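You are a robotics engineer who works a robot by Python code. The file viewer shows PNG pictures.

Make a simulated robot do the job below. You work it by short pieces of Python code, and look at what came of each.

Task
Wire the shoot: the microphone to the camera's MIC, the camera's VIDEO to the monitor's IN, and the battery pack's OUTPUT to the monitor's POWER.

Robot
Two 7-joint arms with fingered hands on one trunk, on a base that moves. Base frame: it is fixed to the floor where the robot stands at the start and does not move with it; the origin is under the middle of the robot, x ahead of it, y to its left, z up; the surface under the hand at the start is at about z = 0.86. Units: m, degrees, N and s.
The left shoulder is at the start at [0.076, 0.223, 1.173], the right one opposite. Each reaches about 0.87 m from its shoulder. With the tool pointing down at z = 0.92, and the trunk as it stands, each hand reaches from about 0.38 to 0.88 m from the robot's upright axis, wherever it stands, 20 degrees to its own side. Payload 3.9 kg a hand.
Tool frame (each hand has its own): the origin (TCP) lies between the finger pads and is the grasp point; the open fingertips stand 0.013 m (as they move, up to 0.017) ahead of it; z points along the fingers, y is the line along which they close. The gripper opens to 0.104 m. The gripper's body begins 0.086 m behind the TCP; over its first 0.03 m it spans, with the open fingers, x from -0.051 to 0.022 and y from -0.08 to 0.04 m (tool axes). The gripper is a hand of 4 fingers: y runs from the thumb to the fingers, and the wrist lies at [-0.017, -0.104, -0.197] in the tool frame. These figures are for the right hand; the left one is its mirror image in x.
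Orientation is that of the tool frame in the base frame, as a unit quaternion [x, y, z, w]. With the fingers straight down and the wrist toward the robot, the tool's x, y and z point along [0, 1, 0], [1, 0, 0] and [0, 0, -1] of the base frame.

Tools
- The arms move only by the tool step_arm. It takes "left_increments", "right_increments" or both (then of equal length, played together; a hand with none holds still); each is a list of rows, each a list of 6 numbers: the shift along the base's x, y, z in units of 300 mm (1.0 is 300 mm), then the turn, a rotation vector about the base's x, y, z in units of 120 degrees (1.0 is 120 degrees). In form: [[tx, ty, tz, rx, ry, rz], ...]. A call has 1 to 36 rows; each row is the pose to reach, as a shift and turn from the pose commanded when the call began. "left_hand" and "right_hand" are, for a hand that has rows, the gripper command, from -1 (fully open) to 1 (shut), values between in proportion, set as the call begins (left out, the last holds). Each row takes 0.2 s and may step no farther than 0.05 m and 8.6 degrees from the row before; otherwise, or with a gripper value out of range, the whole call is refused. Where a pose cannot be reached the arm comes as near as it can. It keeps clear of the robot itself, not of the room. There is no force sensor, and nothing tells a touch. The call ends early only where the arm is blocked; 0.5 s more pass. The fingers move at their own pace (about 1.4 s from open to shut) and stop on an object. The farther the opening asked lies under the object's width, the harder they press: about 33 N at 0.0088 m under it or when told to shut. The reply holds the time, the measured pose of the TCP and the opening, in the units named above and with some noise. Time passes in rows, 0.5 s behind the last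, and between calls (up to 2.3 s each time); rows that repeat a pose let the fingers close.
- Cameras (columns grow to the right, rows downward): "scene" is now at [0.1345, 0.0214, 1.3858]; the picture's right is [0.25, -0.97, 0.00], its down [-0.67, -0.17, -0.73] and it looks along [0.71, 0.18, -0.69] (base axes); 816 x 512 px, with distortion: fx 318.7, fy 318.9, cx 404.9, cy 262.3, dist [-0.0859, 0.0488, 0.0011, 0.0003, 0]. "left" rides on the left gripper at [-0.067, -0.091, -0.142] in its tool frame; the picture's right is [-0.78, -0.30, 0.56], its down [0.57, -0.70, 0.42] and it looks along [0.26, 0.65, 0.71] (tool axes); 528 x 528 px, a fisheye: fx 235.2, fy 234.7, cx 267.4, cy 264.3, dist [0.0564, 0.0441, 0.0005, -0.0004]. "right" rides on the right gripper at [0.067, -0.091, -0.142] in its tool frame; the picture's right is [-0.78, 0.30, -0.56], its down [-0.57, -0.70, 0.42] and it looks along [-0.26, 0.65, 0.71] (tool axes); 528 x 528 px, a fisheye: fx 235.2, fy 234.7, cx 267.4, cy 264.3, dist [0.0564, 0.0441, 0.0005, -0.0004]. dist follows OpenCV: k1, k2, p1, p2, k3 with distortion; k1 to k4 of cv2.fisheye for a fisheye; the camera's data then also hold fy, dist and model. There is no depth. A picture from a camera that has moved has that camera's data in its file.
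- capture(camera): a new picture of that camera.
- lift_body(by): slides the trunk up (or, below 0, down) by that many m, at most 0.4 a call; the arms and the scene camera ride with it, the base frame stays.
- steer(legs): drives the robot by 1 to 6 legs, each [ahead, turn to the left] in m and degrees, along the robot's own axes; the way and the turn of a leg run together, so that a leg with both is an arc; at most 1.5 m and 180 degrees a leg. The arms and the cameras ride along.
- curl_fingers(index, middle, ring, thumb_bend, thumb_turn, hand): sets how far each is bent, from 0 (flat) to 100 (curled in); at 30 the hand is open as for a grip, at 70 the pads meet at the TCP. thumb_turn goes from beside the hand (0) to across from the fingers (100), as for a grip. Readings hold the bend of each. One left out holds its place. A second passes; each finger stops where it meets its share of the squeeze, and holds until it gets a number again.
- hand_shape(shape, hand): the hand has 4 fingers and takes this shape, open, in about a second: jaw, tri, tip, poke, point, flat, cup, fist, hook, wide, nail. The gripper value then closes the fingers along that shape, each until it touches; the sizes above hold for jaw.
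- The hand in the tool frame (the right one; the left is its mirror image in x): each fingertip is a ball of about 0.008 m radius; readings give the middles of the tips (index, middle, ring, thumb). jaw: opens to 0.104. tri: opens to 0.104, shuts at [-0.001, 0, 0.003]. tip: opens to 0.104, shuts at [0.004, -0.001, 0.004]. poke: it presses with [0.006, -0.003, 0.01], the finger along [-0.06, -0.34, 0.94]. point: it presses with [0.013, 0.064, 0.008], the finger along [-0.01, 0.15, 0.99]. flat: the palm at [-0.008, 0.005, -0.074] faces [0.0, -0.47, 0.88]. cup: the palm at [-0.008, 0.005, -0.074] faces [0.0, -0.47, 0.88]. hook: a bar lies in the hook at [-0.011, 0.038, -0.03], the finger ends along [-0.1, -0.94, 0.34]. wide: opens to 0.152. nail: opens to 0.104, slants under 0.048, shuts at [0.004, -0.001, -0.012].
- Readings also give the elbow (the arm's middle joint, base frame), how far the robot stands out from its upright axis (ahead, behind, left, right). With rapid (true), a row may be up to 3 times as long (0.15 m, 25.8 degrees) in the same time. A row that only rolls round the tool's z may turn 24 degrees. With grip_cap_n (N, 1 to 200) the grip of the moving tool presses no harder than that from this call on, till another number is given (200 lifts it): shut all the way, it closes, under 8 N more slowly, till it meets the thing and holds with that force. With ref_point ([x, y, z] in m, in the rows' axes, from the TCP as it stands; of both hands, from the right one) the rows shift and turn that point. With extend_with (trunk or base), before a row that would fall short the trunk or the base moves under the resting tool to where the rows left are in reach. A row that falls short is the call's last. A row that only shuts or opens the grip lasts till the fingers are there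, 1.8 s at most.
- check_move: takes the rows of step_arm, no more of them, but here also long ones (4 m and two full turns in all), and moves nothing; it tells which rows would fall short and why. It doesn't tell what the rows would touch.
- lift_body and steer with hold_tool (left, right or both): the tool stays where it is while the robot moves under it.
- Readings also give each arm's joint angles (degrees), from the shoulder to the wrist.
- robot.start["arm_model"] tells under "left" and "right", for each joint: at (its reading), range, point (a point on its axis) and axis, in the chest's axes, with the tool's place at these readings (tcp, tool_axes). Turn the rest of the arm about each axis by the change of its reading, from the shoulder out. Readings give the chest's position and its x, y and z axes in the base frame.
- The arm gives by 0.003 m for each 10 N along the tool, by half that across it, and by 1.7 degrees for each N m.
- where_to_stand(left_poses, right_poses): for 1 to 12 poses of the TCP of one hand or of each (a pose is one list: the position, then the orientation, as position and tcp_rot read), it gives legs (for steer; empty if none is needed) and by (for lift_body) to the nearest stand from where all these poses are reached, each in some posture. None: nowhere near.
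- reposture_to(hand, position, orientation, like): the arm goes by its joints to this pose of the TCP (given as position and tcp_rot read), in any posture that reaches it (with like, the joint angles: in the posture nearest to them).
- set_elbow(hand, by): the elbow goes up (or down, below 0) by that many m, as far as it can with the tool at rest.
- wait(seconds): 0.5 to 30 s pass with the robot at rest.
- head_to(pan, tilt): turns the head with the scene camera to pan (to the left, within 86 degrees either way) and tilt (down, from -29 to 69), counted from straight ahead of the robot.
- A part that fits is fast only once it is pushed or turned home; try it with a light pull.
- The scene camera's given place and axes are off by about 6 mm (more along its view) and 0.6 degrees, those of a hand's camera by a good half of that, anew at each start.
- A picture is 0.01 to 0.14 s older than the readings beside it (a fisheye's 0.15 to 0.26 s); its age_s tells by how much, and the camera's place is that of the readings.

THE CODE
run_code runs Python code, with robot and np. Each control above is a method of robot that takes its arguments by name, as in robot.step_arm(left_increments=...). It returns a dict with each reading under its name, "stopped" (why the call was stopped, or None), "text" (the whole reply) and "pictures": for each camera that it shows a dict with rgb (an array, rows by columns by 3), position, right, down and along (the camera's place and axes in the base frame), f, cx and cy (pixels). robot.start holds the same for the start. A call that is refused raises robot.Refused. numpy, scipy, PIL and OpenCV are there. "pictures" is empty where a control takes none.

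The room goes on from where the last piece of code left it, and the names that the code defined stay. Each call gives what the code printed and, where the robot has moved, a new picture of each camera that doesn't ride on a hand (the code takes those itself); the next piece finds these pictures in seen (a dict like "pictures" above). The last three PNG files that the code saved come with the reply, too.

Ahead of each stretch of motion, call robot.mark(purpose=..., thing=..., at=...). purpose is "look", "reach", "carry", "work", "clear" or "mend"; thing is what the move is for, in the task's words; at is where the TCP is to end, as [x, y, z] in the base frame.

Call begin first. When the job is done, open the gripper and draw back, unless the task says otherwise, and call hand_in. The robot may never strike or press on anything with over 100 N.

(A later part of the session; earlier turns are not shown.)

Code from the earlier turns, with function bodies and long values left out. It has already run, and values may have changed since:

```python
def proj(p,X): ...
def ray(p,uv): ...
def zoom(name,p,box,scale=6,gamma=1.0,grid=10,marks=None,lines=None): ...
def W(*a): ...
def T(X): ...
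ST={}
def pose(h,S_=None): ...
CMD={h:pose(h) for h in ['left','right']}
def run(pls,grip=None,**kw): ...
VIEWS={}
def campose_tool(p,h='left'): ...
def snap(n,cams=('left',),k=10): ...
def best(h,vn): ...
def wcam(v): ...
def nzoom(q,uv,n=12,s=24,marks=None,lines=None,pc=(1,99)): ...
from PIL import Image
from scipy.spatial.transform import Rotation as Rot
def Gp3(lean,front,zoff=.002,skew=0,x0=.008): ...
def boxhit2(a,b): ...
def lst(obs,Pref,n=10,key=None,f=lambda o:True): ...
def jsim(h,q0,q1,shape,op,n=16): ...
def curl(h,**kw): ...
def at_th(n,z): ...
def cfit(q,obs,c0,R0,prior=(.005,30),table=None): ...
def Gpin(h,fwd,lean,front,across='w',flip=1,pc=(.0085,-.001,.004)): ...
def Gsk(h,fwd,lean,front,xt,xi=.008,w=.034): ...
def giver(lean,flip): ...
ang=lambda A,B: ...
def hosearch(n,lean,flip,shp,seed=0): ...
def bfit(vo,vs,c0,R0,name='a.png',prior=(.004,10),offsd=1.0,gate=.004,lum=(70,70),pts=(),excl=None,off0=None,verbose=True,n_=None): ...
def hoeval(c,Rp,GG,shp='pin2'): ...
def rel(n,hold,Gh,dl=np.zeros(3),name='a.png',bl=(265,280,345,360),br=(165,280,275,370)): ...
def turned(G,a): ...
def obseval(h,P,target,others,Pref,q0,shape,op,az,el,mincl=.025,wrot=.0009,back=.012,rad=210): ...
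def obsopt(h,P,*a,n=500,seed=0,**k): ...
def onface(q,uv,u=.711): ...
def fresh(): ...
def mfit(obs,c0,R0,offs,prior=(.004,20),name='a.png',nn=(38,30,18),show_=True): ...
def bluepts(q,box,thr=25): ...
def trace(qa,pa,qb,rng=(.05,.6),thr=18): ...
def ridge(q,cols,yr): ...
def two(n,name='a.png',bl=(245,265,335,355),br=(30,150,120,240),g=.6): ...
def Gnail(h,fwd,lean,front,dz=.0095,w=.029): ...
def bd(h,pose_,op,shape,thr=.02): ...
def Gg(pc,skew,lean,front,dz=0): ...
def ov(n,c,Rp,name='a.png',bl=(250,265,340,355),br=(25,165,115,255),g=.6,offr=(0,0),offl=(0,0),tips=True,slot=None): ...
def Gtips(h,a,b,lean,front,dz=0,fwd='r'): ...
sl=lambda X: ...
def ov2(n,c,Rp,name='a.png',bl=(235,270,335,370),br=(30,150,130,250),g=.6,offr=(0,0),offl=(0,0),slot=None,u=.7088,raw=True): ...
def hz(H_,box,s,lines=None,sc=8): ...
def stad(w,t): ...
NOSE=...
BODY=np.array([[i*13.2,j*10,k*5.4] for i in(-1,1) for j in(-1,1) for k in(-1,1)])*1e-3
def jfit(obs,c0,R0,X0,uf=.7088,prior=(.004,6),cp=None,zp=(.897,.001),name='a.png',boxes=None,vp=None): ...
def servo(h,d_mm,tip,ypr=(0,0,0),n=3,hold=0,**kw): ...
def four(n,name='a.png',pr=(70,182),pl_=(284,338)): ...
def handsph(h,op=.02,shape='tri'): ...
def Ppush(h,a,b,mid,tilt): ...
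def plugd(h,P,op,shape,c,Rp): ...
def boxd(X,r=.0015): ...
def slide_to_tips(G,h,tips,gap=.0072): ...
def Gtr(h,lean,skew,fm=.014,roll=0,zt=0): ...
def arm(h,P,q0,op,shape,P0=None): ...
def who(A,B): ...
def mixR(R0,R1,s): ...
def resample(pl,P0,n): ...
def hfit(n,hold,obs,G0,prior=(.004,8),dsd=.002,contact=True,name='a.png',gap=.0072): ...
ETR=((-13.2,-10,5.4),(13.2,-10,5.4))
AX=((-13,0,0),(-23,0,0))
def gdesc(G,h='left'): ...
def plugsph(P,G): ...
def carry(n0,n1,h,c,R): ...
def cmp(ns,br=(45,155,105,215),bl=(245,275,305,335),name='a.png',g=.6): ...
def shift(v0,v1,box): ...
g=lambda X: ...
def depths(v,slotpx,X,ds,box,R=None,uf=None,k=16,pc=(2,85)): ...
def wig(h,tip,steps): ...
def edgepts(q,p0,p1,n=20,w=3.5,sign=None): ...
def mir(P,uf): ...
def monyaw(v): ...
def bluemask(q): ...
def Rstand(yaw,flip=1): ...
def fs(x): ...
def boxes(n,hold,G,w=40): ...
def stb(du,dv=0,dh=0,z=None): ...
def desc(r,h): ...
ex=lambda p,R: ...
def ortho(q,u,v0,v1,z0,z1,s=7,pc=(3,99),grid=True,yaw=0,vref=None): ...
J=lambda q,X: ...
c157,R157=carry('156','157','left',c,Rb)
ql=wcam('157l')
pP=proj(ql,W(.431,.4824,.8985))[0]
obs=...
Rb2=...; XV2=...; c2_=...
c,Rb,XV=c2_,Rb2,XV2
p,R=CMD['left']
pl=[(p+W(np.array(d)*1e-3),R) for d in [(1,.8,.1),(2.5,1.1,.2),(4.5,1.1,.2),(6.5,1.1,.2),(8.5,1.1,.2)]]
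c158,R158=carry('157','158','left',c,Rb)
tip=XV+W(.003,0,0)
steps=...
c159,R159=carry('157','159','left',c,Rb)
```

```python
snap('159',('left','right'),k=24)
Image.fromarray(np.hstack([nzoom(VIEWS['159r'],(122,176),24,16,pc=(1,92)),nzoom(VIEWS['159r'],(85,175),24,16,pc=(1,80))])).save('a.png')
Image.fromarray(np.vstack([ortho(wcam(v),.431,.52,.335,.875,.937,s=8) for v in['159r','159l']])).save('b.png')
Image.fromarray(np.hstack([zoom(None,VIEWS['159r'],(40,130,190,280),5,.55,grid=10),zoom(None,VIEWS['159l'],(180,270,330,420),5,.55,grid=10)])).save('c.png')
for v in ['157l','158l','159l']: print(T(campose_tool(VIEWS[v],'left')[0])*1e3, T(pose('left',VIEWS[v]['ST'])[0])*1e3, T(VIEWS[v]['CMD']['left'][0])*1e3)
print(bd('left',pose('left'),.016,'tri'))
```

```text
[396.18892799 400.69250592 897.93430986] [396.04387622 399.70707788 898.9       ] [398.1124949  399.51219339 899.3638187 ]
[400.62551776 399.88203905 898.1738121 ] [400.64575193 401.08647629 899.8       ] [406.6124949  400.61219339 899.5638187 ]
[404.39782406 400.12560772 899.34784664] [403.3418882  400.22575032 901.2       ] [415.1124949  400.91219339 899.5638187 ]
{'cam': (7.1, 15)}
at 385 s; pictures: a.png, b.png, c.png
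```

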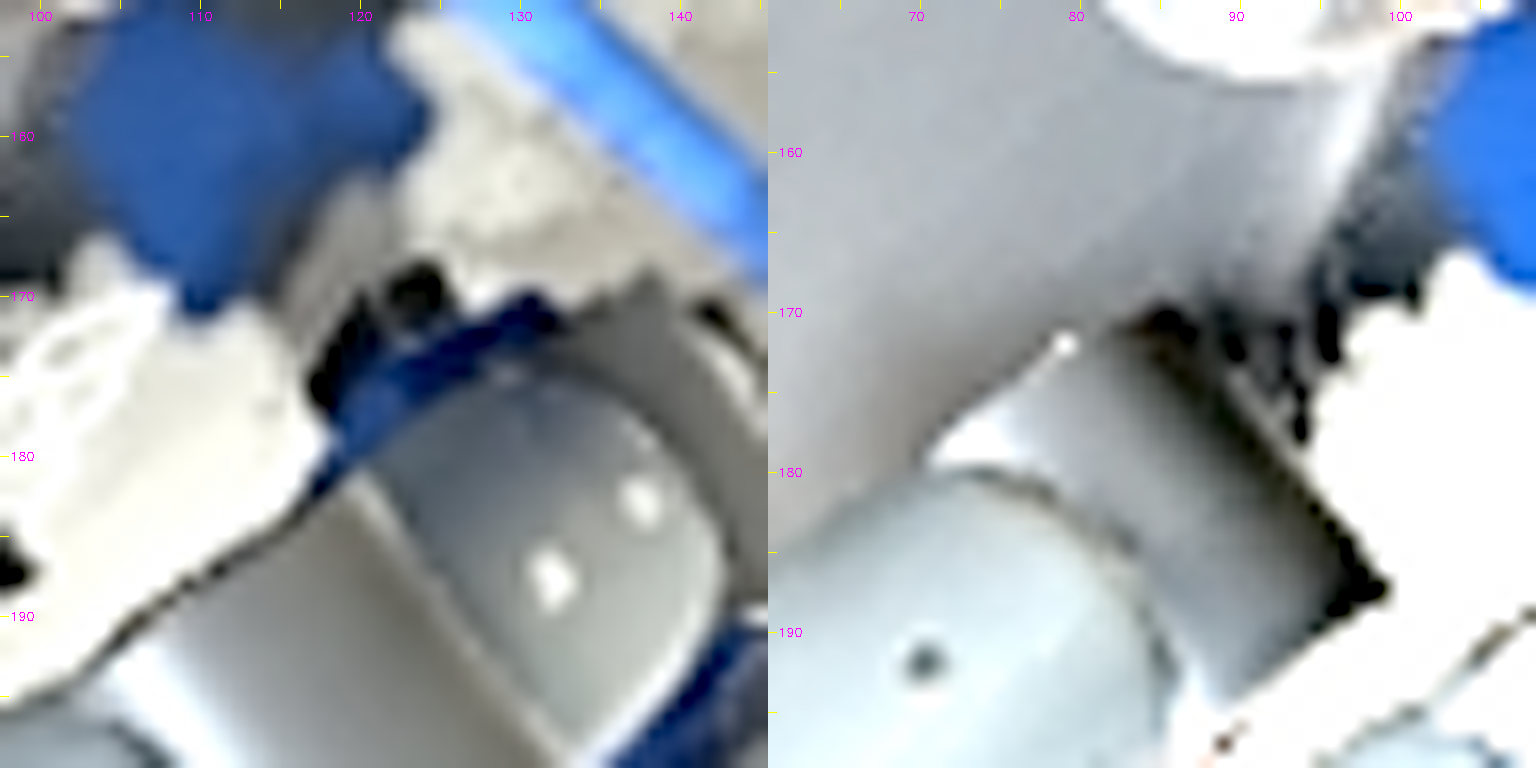

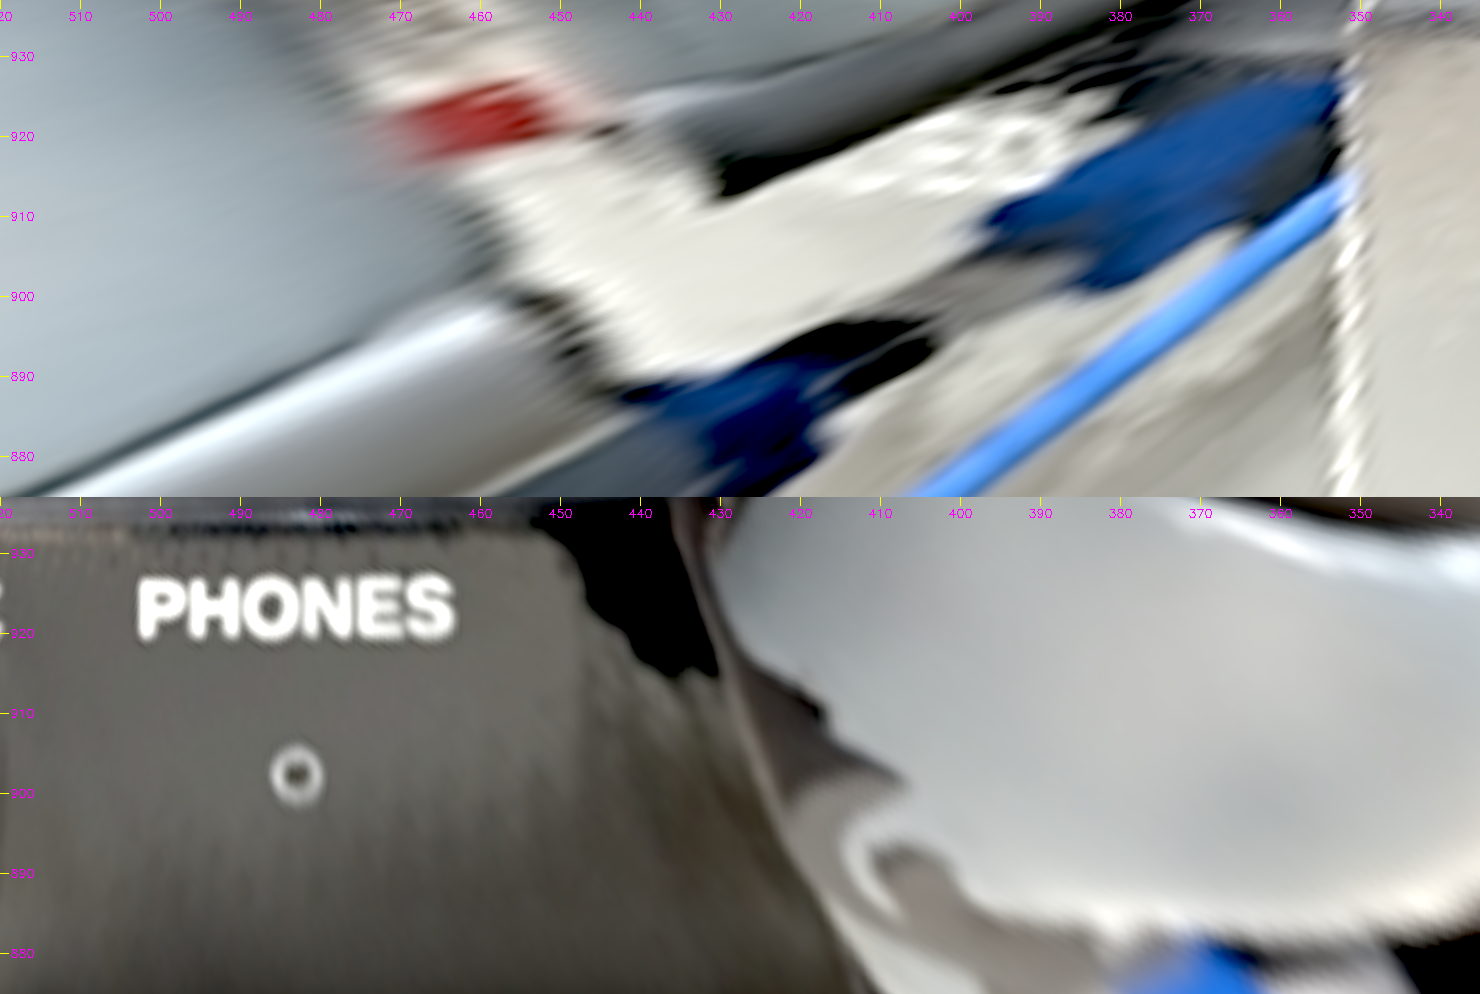

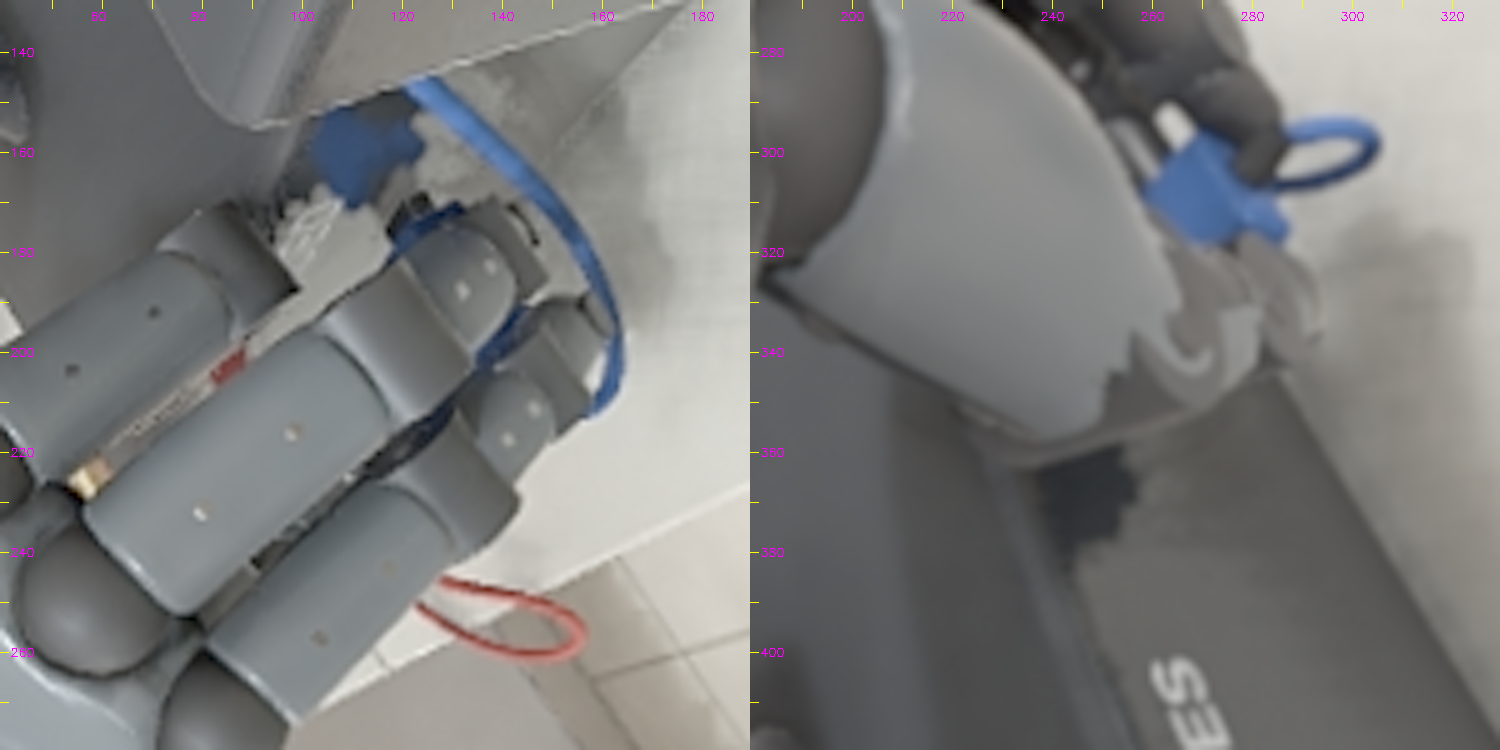

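```python
_best0=best
def best(h,vn):
    V_=VIEWS[vn];c_=V_['CMD'][h];r_=pose(h,V_['ST']);k=campose_tool(V_,h)
    if np.linalg.norm((r_[0]+k[0])/2-c_[0])>.003: return (r_[0]+k[0])/2,Rot.from_matrix([r_[1],k[1]]).mean().as_matrix()
    return _best0(h,vn)
ql=wcam('159l');qr=wcam('159r')
Image.fromarray(np.vstack([ortho(wcam(v),.431,.52,.335,.875,.937,s=8) for v in['159l']])).save('b.png')
for n,pxs,pOo in(('157',[(92,180.5),(105.7,198.2)],(103.1,175.7)),('159',[(85.5,169.7),(99.2,188.2)],(102.5,173.2))):
    qr=wcam(n+'r');t_,R_=best('left',n+'l');off=np.array(pOo)-proj(qr,XV+W(0,-.0152,.0214))[0];print('off',off)
    for px in pxs:
      for y0 in(.02,.028):
        d=ray(qr,np.array(px)-off).reshape(3);s=(y0-(qr['position']-t_)@R_[:,1])/(d@R_[:,1]);X=qr['position']+s*d;print(n,px,((X-t_)@R_*1e3).round(1),T(X).round(4))
cam_top=[proj(wcam('159r'),np.array([W(.431+du,v,z) for v in np.linspace(.345,.45,8)]))+off for du,z in((0,.929),(.004,.933),(.012,.933))]
Image.fromarray(zoom(None,VIEWS['159r'],(55,140,135,220),12,.5,grid=5,lines=cam_top)).save('a.png')
```

```text
off [-0.91340157  2.69824668]
157 (92, 180.5) [ 40.7  20.  -26.6] [0.4275 0.3751 0.9335]
157 (92, 180.5) [ 40.4  28.  -29.4] [0.4251 0.3676 0.9365]
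157 (105.7, 198.2) [ 24.8  20.  -26.7] [0.4121 0.378  0.9305]
157 (105.7, 198.2) [ 25.1  28.  -29.5] [0.4104 0.3703 0.9337]
off [-0.80893954  4.23402068]
159 (85.5, 169.7) [ 40.8  20.  -25.5] [0.4345 0.3752 0.9342]
159 (85.5, 169.7) [ 40.1  28.  -28.3] [0.4317 0.3677 0.9372]
159 (99.2, 188.2) [ 24.5  20.  -25.8] [0.4187 0.3783 0.9313]
159 (99.2, 188.2) [ 24.5  28.  -28.6] [0.4166 0.3707 0.9344]
at 385 s; pictures: b.png, a.png
```

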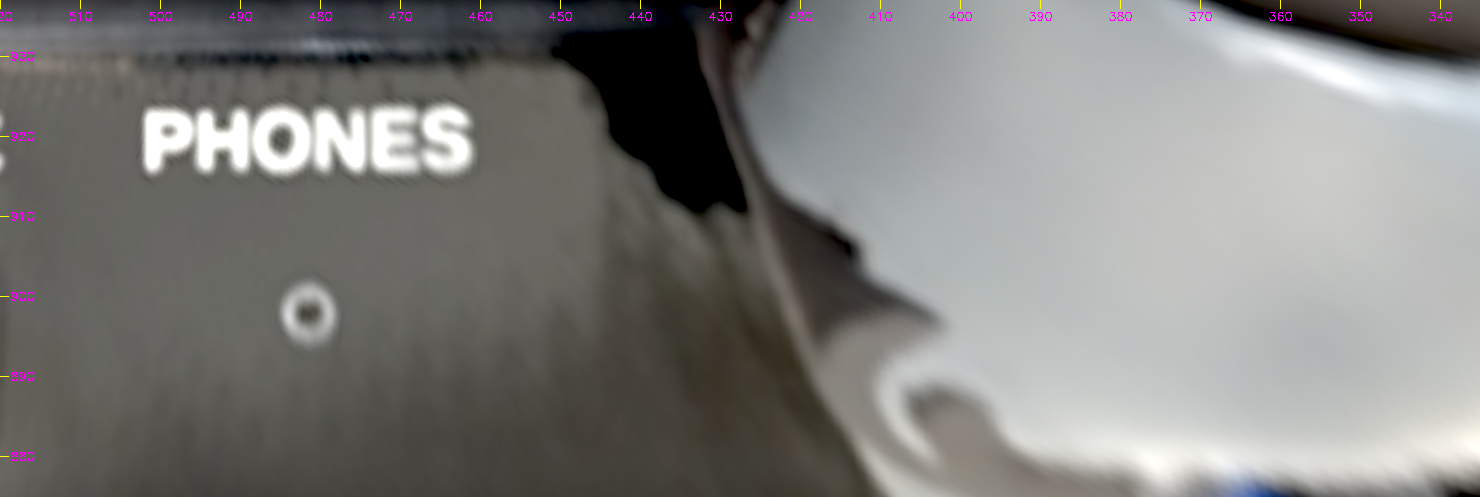

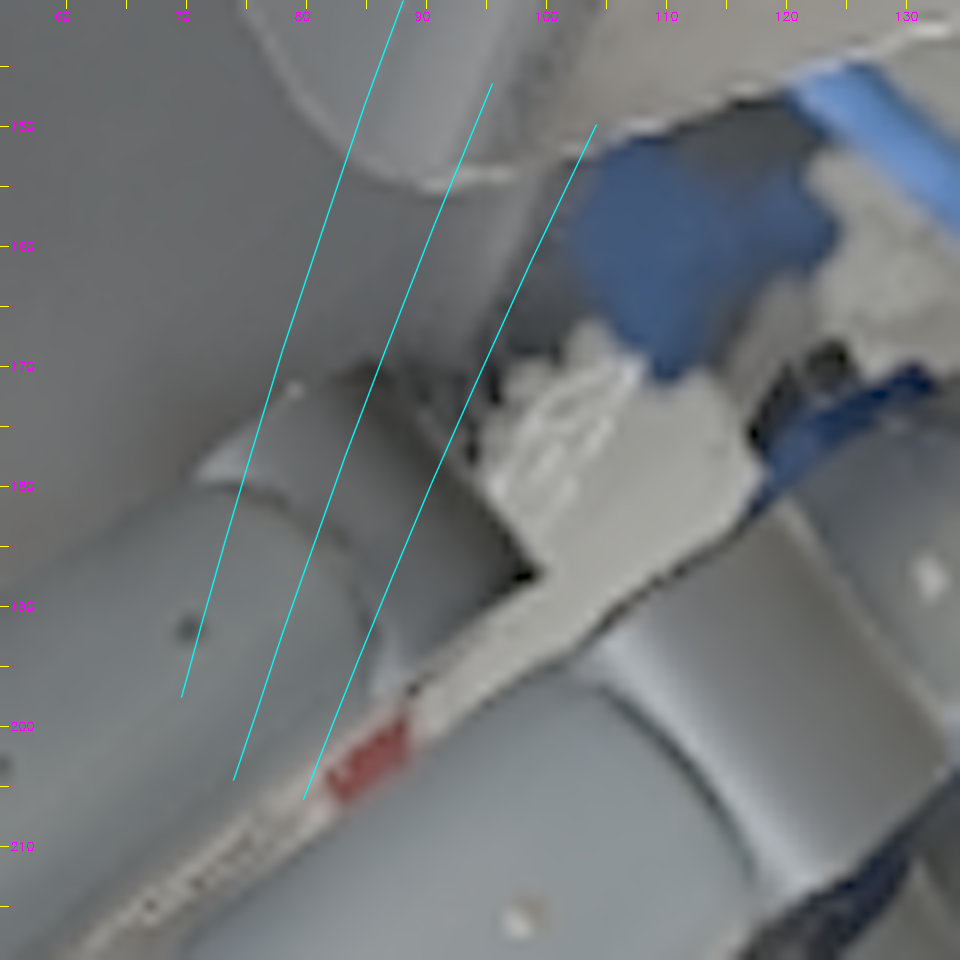

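```python
ql=wcam('159l');pP=proj(ql,W(.431,.4815,.8979))[0]
Image.fromarray(np.hstack([nzoom(VIEWS[n+'l'],(273,308),22,18,pc=(1,90)) for n in('157','159')])).save('b.png')
c159,R159=carry('157','159','left',c,Rb)
obs={'159l':[('p',(-23.2,0,0),(285.3,296.3),1.0),('l',AX,[(280.3,304)],.6),('h',BODY,[(260,305.3),(266.3,299.3),(284.5,309.3),(287.5,314.7)],0.5),('l',((-13.2,-10,5.4),(-13.2,10,5.4)),[(270.7,301.3),(277.3,311.5)],.8),('s',(0,81.5,0),tuple(pP),0.4)],
'159r':[('h',NOSE,[(116.7,176),(125.7,169.5)],0.5),('mh',BODY,[(106,167),(109.8,171.3),(122.5,161.5),(124.3,158.5)],.8),
('h',BODY,[(116.5,181.8),(118,178),(126.5,171.7),(130.5,169.8),(132.5,171)],0.4),('s',(0,-15.2,21.4),(102.5,173.2),0.35)]}
r_=jfit(obs,c159,R159,XV,uf=.431,prior=(.002,4),zp=(.8975,.0006),cp={'159r':.003},boxes={'159l':(215,280,310,375),'159r':(92,148,152,208)})
```

```text
c [0.412  0.4006 0.8972] yaw,roll,pitch [-0.3  0.7  0.3] +- [1.3 2.1 1.5] slot [0.431  0.4014 0.8976] 
tip-slot mm [ 3.4 -0.9 -0.3] +- [0.2 1.  0.7] cams [-1.   1.6  1.   2.  -2.2 -1.6] 
res [ 0.8  0.4  0.6  0.9 -1.3  0.9 -0.   0.8  0.5  0.2  0.2  0.8  1.3 -0.6
 -0.7 -0.4 -0.4 -0.9  1.3 -0.   0.3 -0.3 -0.4 -1. ]
at 385 s; pictures: b.png, a.png
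```

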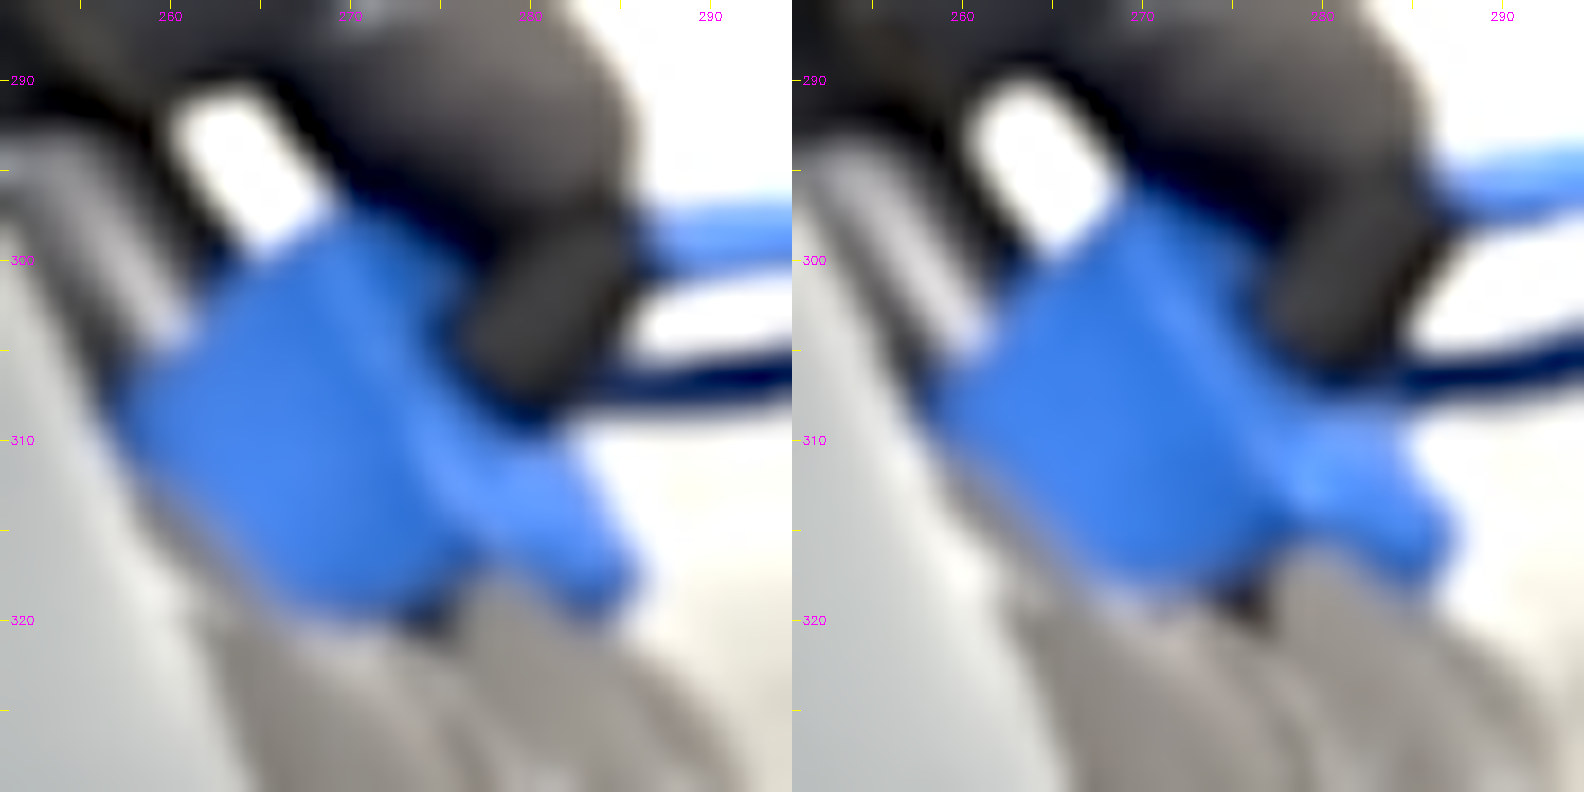

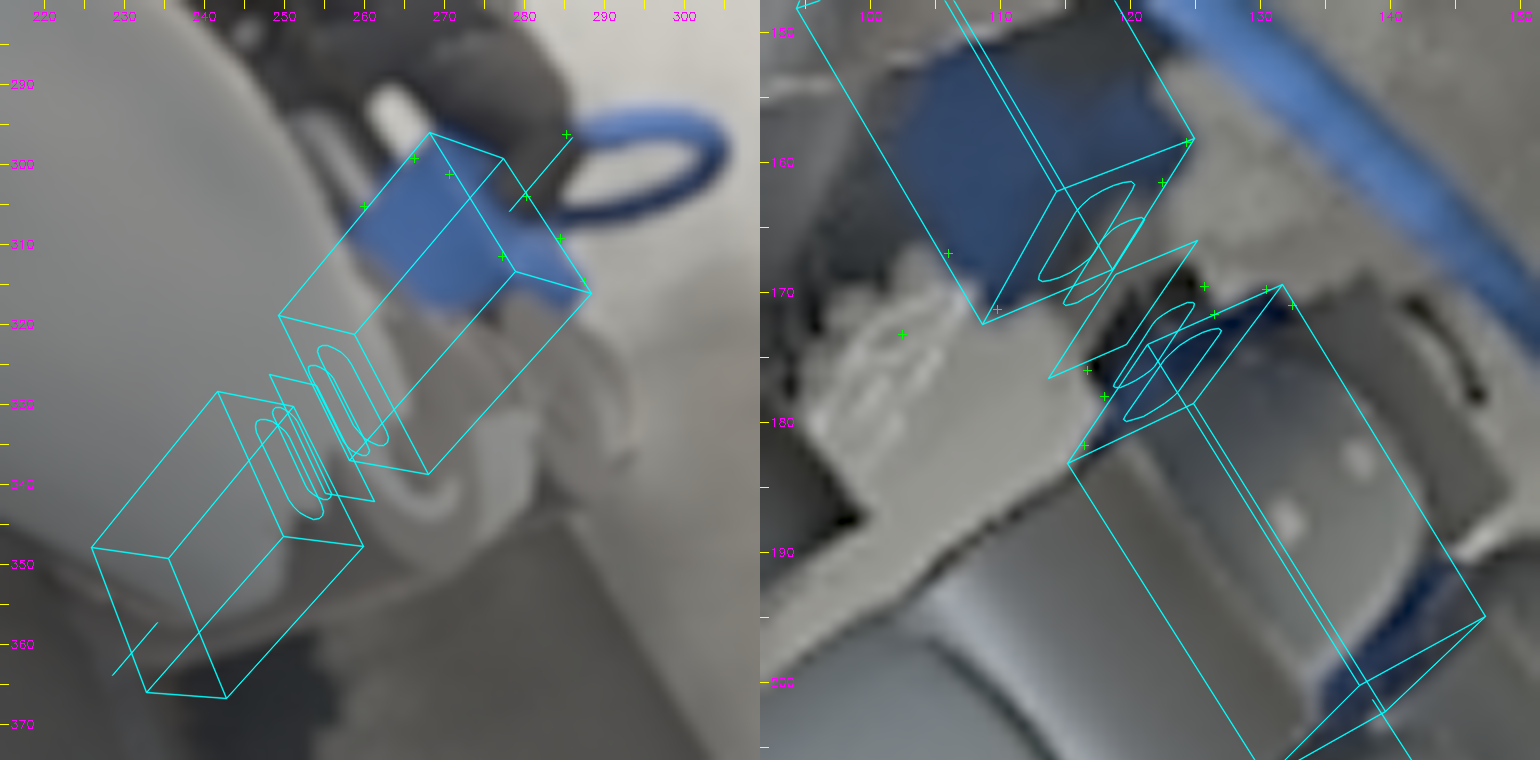

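```python
tip=XV+W(-.008,0,0)
steps=[((-3,0,0),(0,1.5,0)),((-5,0,0),(0,4,0)),((-4.5,0,0),(0,6,0)),((-3,1,0),(-.5,6.5,0)),((-2,0,1),(0,6.5,0)),((-1,-1,0),(.5,6.5,0)),((-.5,0,-.8),(0,6.5,0)),((0,0.3,0),(0,6.5,0))]
run({'left':wig('left',tip,steps)})
snap('160',('left','right'),k=12)
c160,R160=carry('157','160','left',c,Rb);print(T(c160+R160[:,0]*.0224-XV)*1e3,ST['left_fingertips'])
cmp(['159','160'],br=(75,140,155,220),bl=(230,275,310,355))
```

```text
left t 387.1 uvz [0.4048 0.4013 0.8989] err mm [-10.3  -0.1  -0.8] rot err [ 0.28  0.53 -0.03] open 0.0096 q [47.3, 67.9, -76.5, 118.4, 101.6, -29.5, -65.4] elbow [0.22 0.78 1.25] chest z 1.3056
["left joints allow a turn about the tool's z of: [230.0, -10.0]"]
[ 5.37221212 -0.50953245 -0.94788326] [[-0.0085, 0.0166, 0.0052], [0.0111, 0.0148, 0.005], [0.0296, -0.0046, -0.0644], [0.0004, -0.0161, 0.0033]]
at 387 s; pictures: scene, a.png
```

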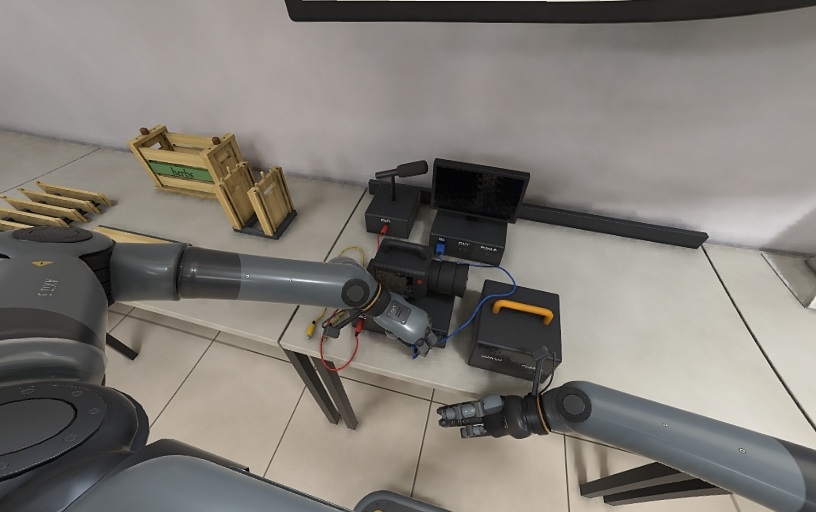

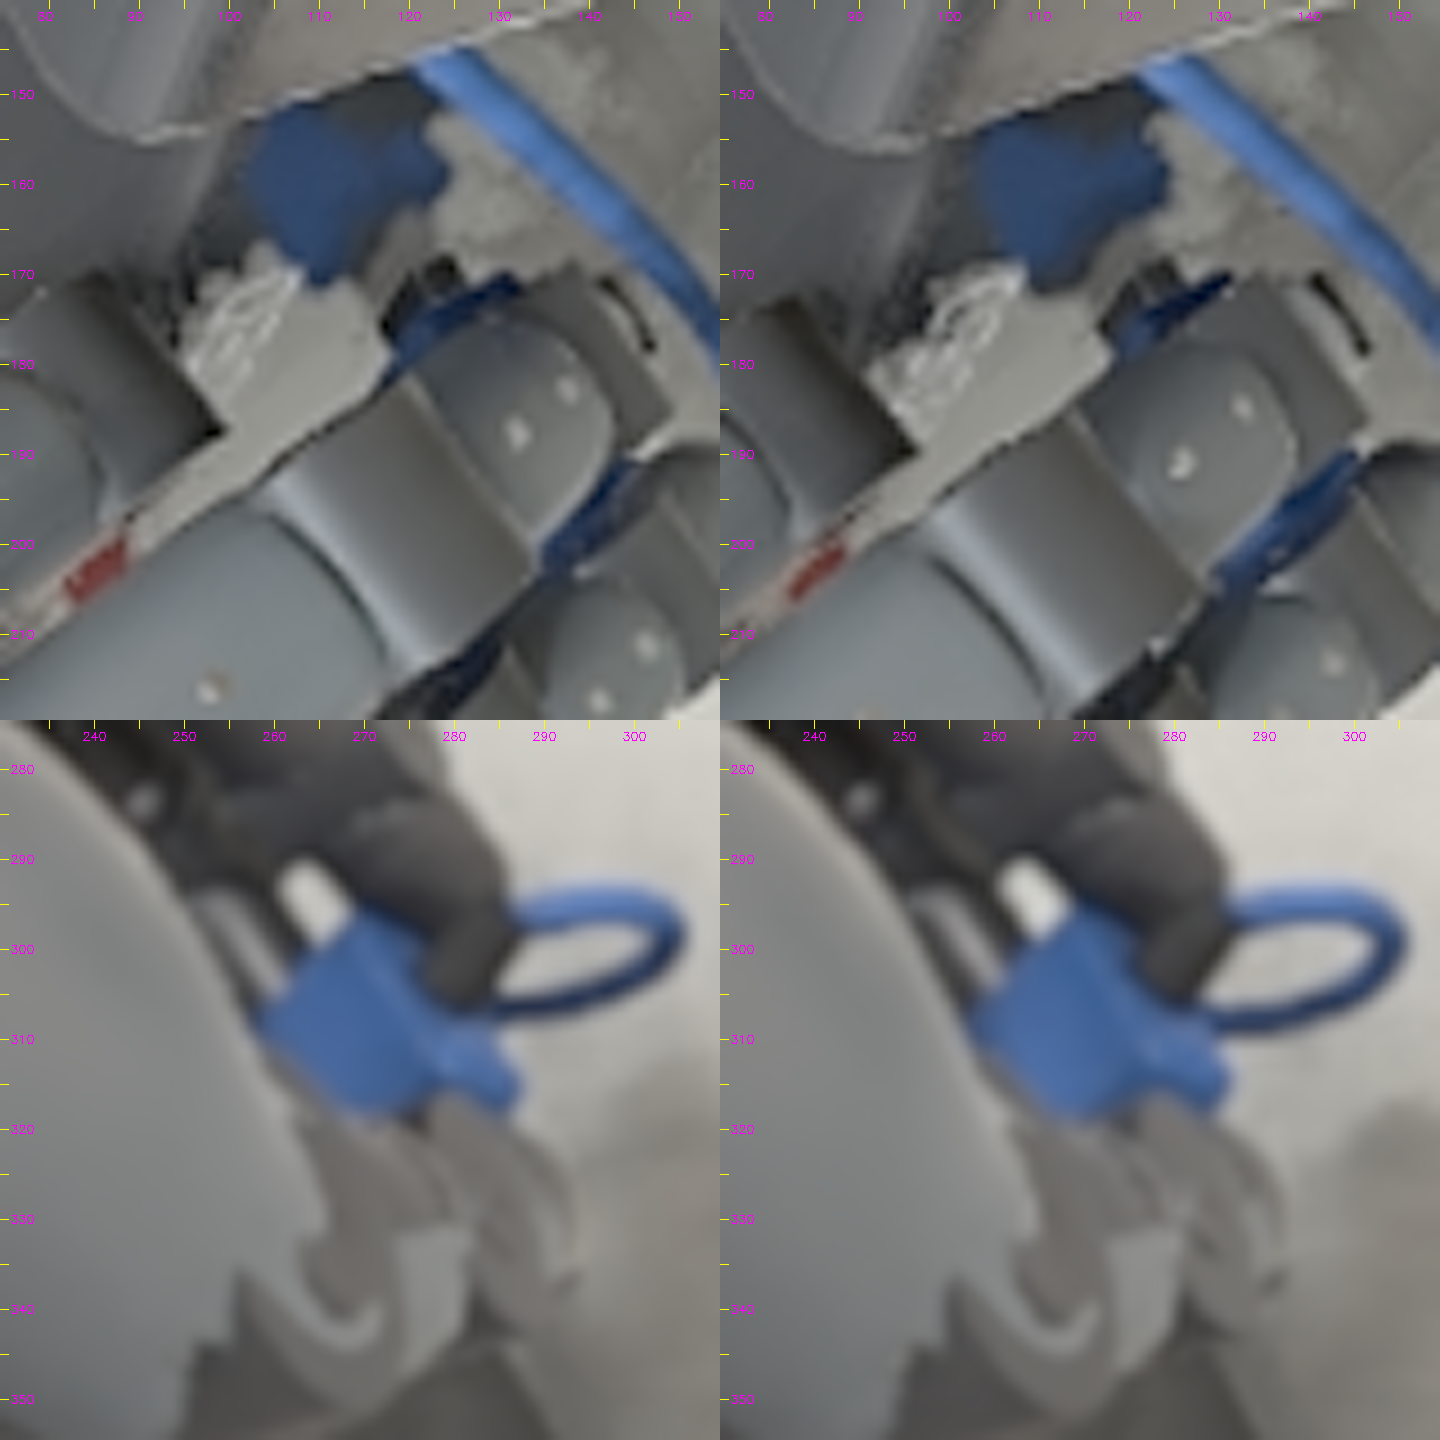

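```python
snap('160',('left','right'),k=24)
Image.fromarray(np.vstack([np.hstack([nzoom(VIEWS[n+'r'],(120,171),17,15,pc=(1,90)) for n in ns]) for ns in(('157','158','159'),('160','160','160'))])[:,:1530]).save('a.png')
Image.fromarray(np.hstack([nzoom(VIEWS['160r'],(120,171),17,23,pc=(0,60)),nzoom(VIEWS['160r'],(85,175),24,16,pc=(1,80))[:768].repeat(1,0)[:768]] if False else [nzoom(VIEWS['160r'],(120,171),24,16,pc=(0,70)),nzoom(VIEWS['160r'],(85,175),24,16,pc=(1,80))])).save('b.png')
Image.fromarray(np.hstack([nzoom(VIEWS[n+'l'],(273,308),22,12,pc=(1,90)) for n in('157','159','160')])).save('c.png')
```

```text
at 387 s; pictures: a.png, b.png, c.png
```

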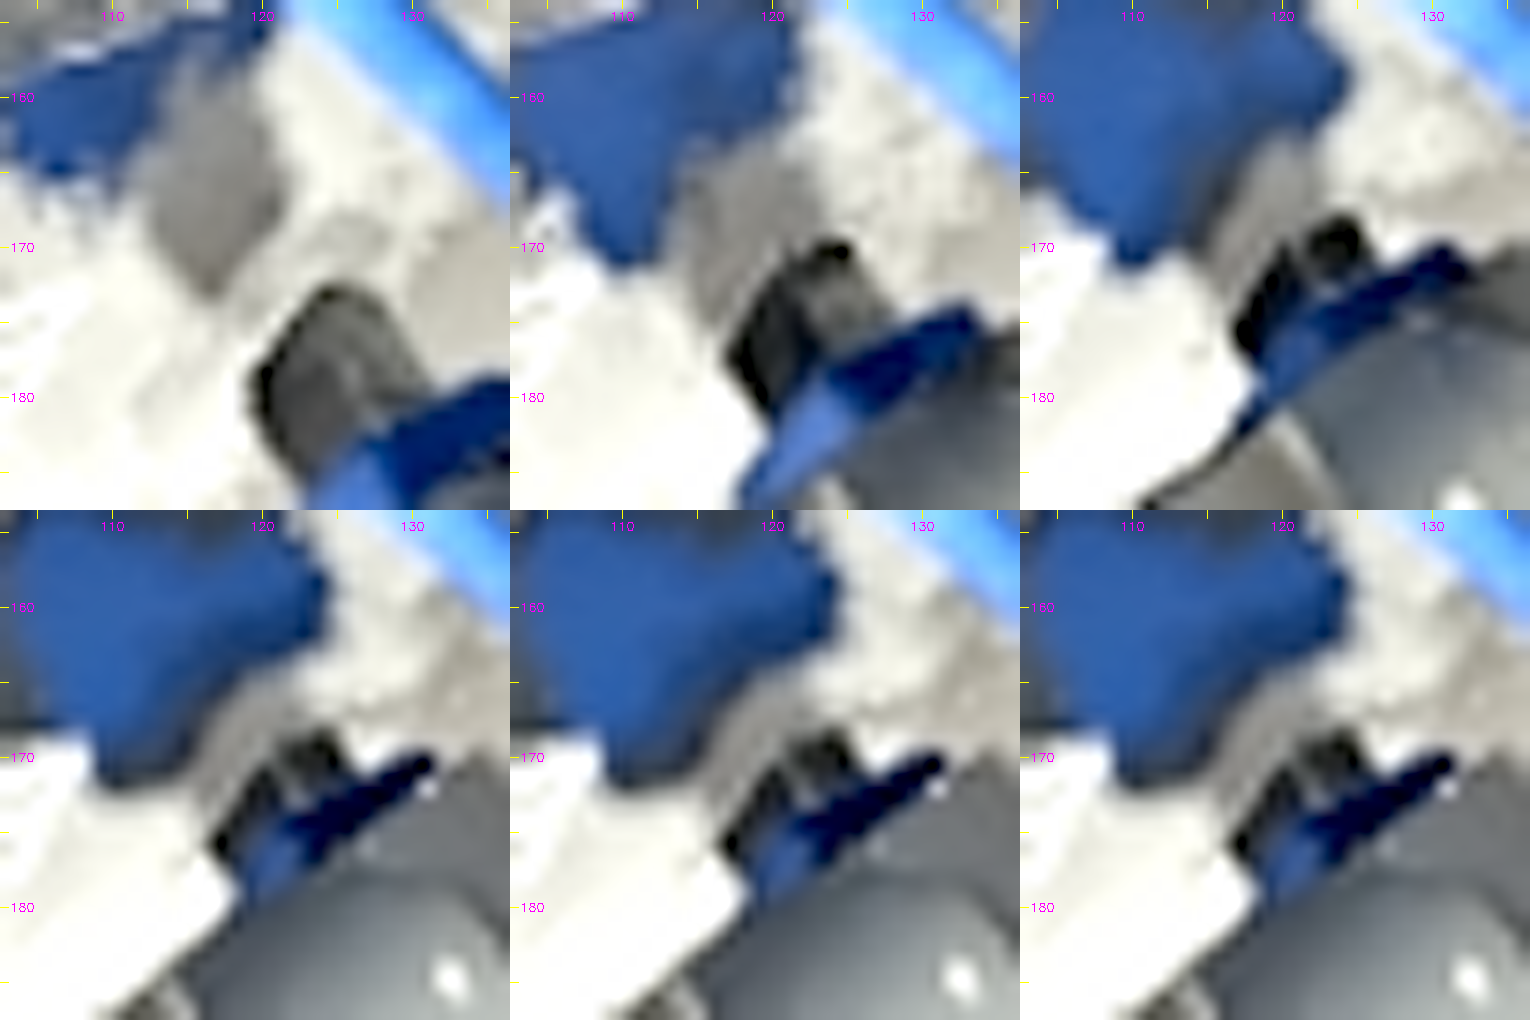

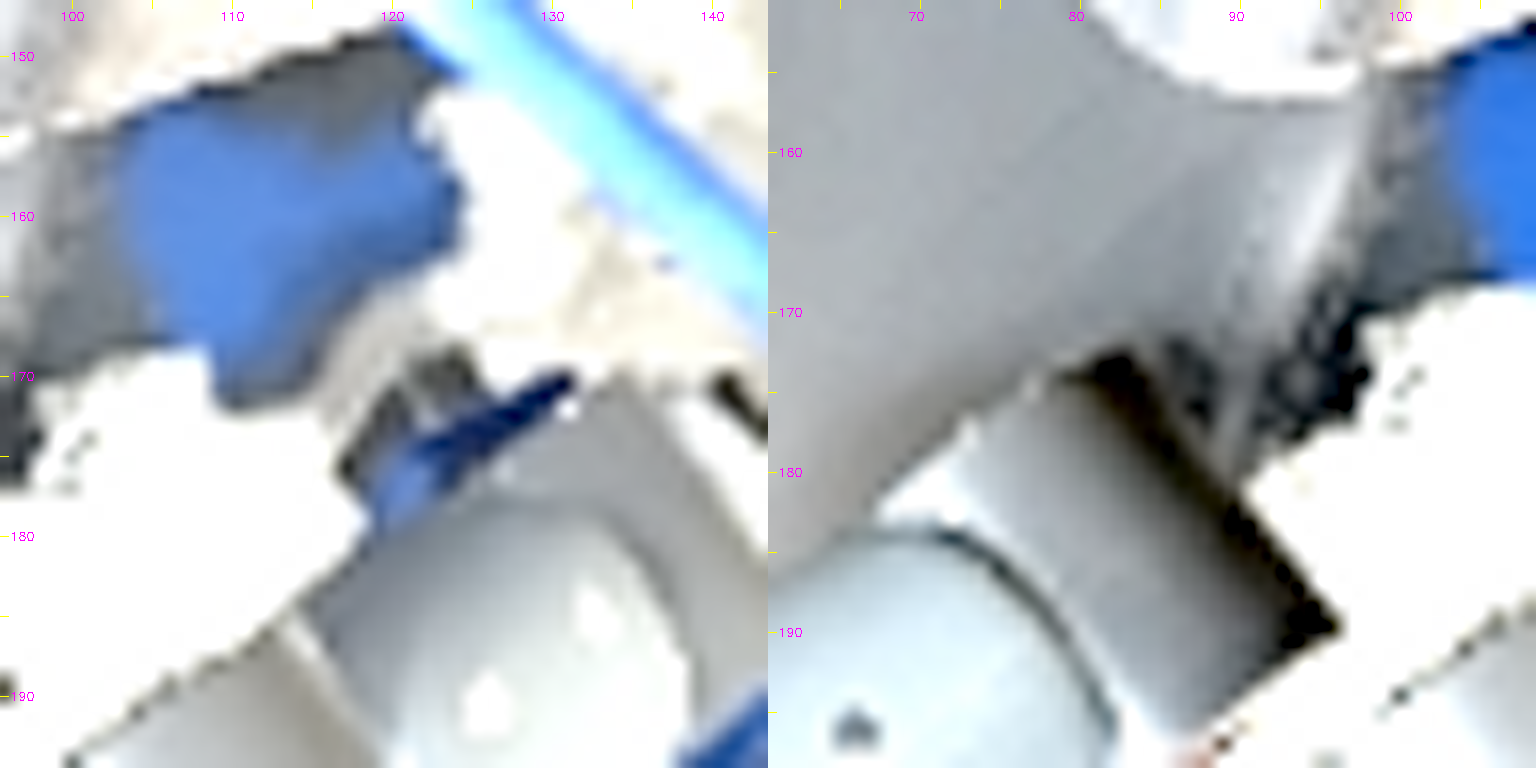

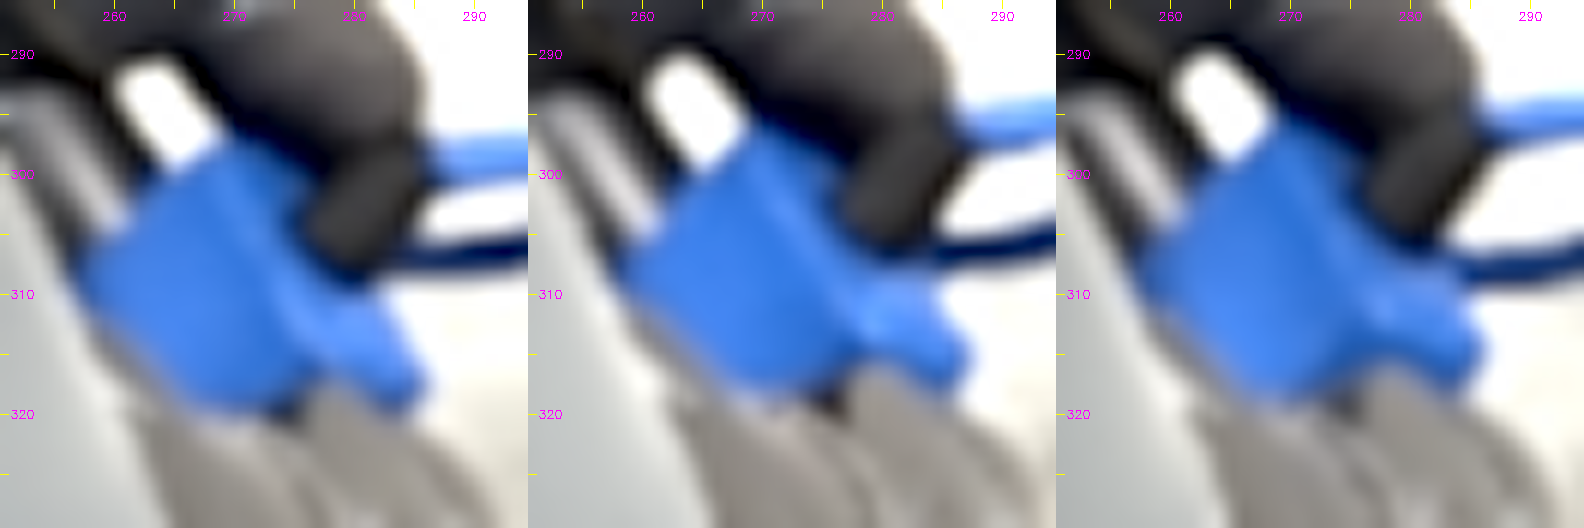

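```python
tip=XV+W(.002,0,0)
steps=[((0,1.5,0),(-1.2,0,0)),((.3,2.8,.3),(-2.5,0,0)),((.5,2.8,1.8),(-2.5,-1,0)),((.8,.8,2.2),(-1,-1,0)),((1,-1.5,.5),(.5,0,0)),((1,-.5,-1.8),(0,0,0)),((1.3,2,-1.2),(-2,0,0)),((1.5,1.5,.3),(-1.5,0,0))]
run({'left':wig('left',tip,steps)})
snap('161',('left','right'),k=12)
c161,R161=carry('157','161','left',c,Rb);print(T(c161+R161[:,0]*.0224-XV)*1e3,ST['left_fingertips'])
cmp(['160','161'],br=(75,140,155,220),bl=(230,275,310,355))
```

```text
left t 389.1 uvz [0.4052 0.4014 0.8993] err mm [-11.4  -2.   -0.7] rot err [ 0.32  0.47 -0.18] open 0.0099 q [48.0, 67.4, -76.5, 117.1, 104.6, -31.0, -69.0] elbow [0.22 0.77 1.25] chest z 1.3065
["left joints allow a turn about the tool's z of: [230.0, -10.0]"]
[ 5.71248374 -1.28513183  0.22222875] [[-0.0085, 0.0166, 0.0052], [0.0111, 0.0148, 0.005], [0.0296, -0.0046, -0.0644], [0.0004, -0.0161, 0.0033]]
at 389 s; pictures: scene, a.png
```

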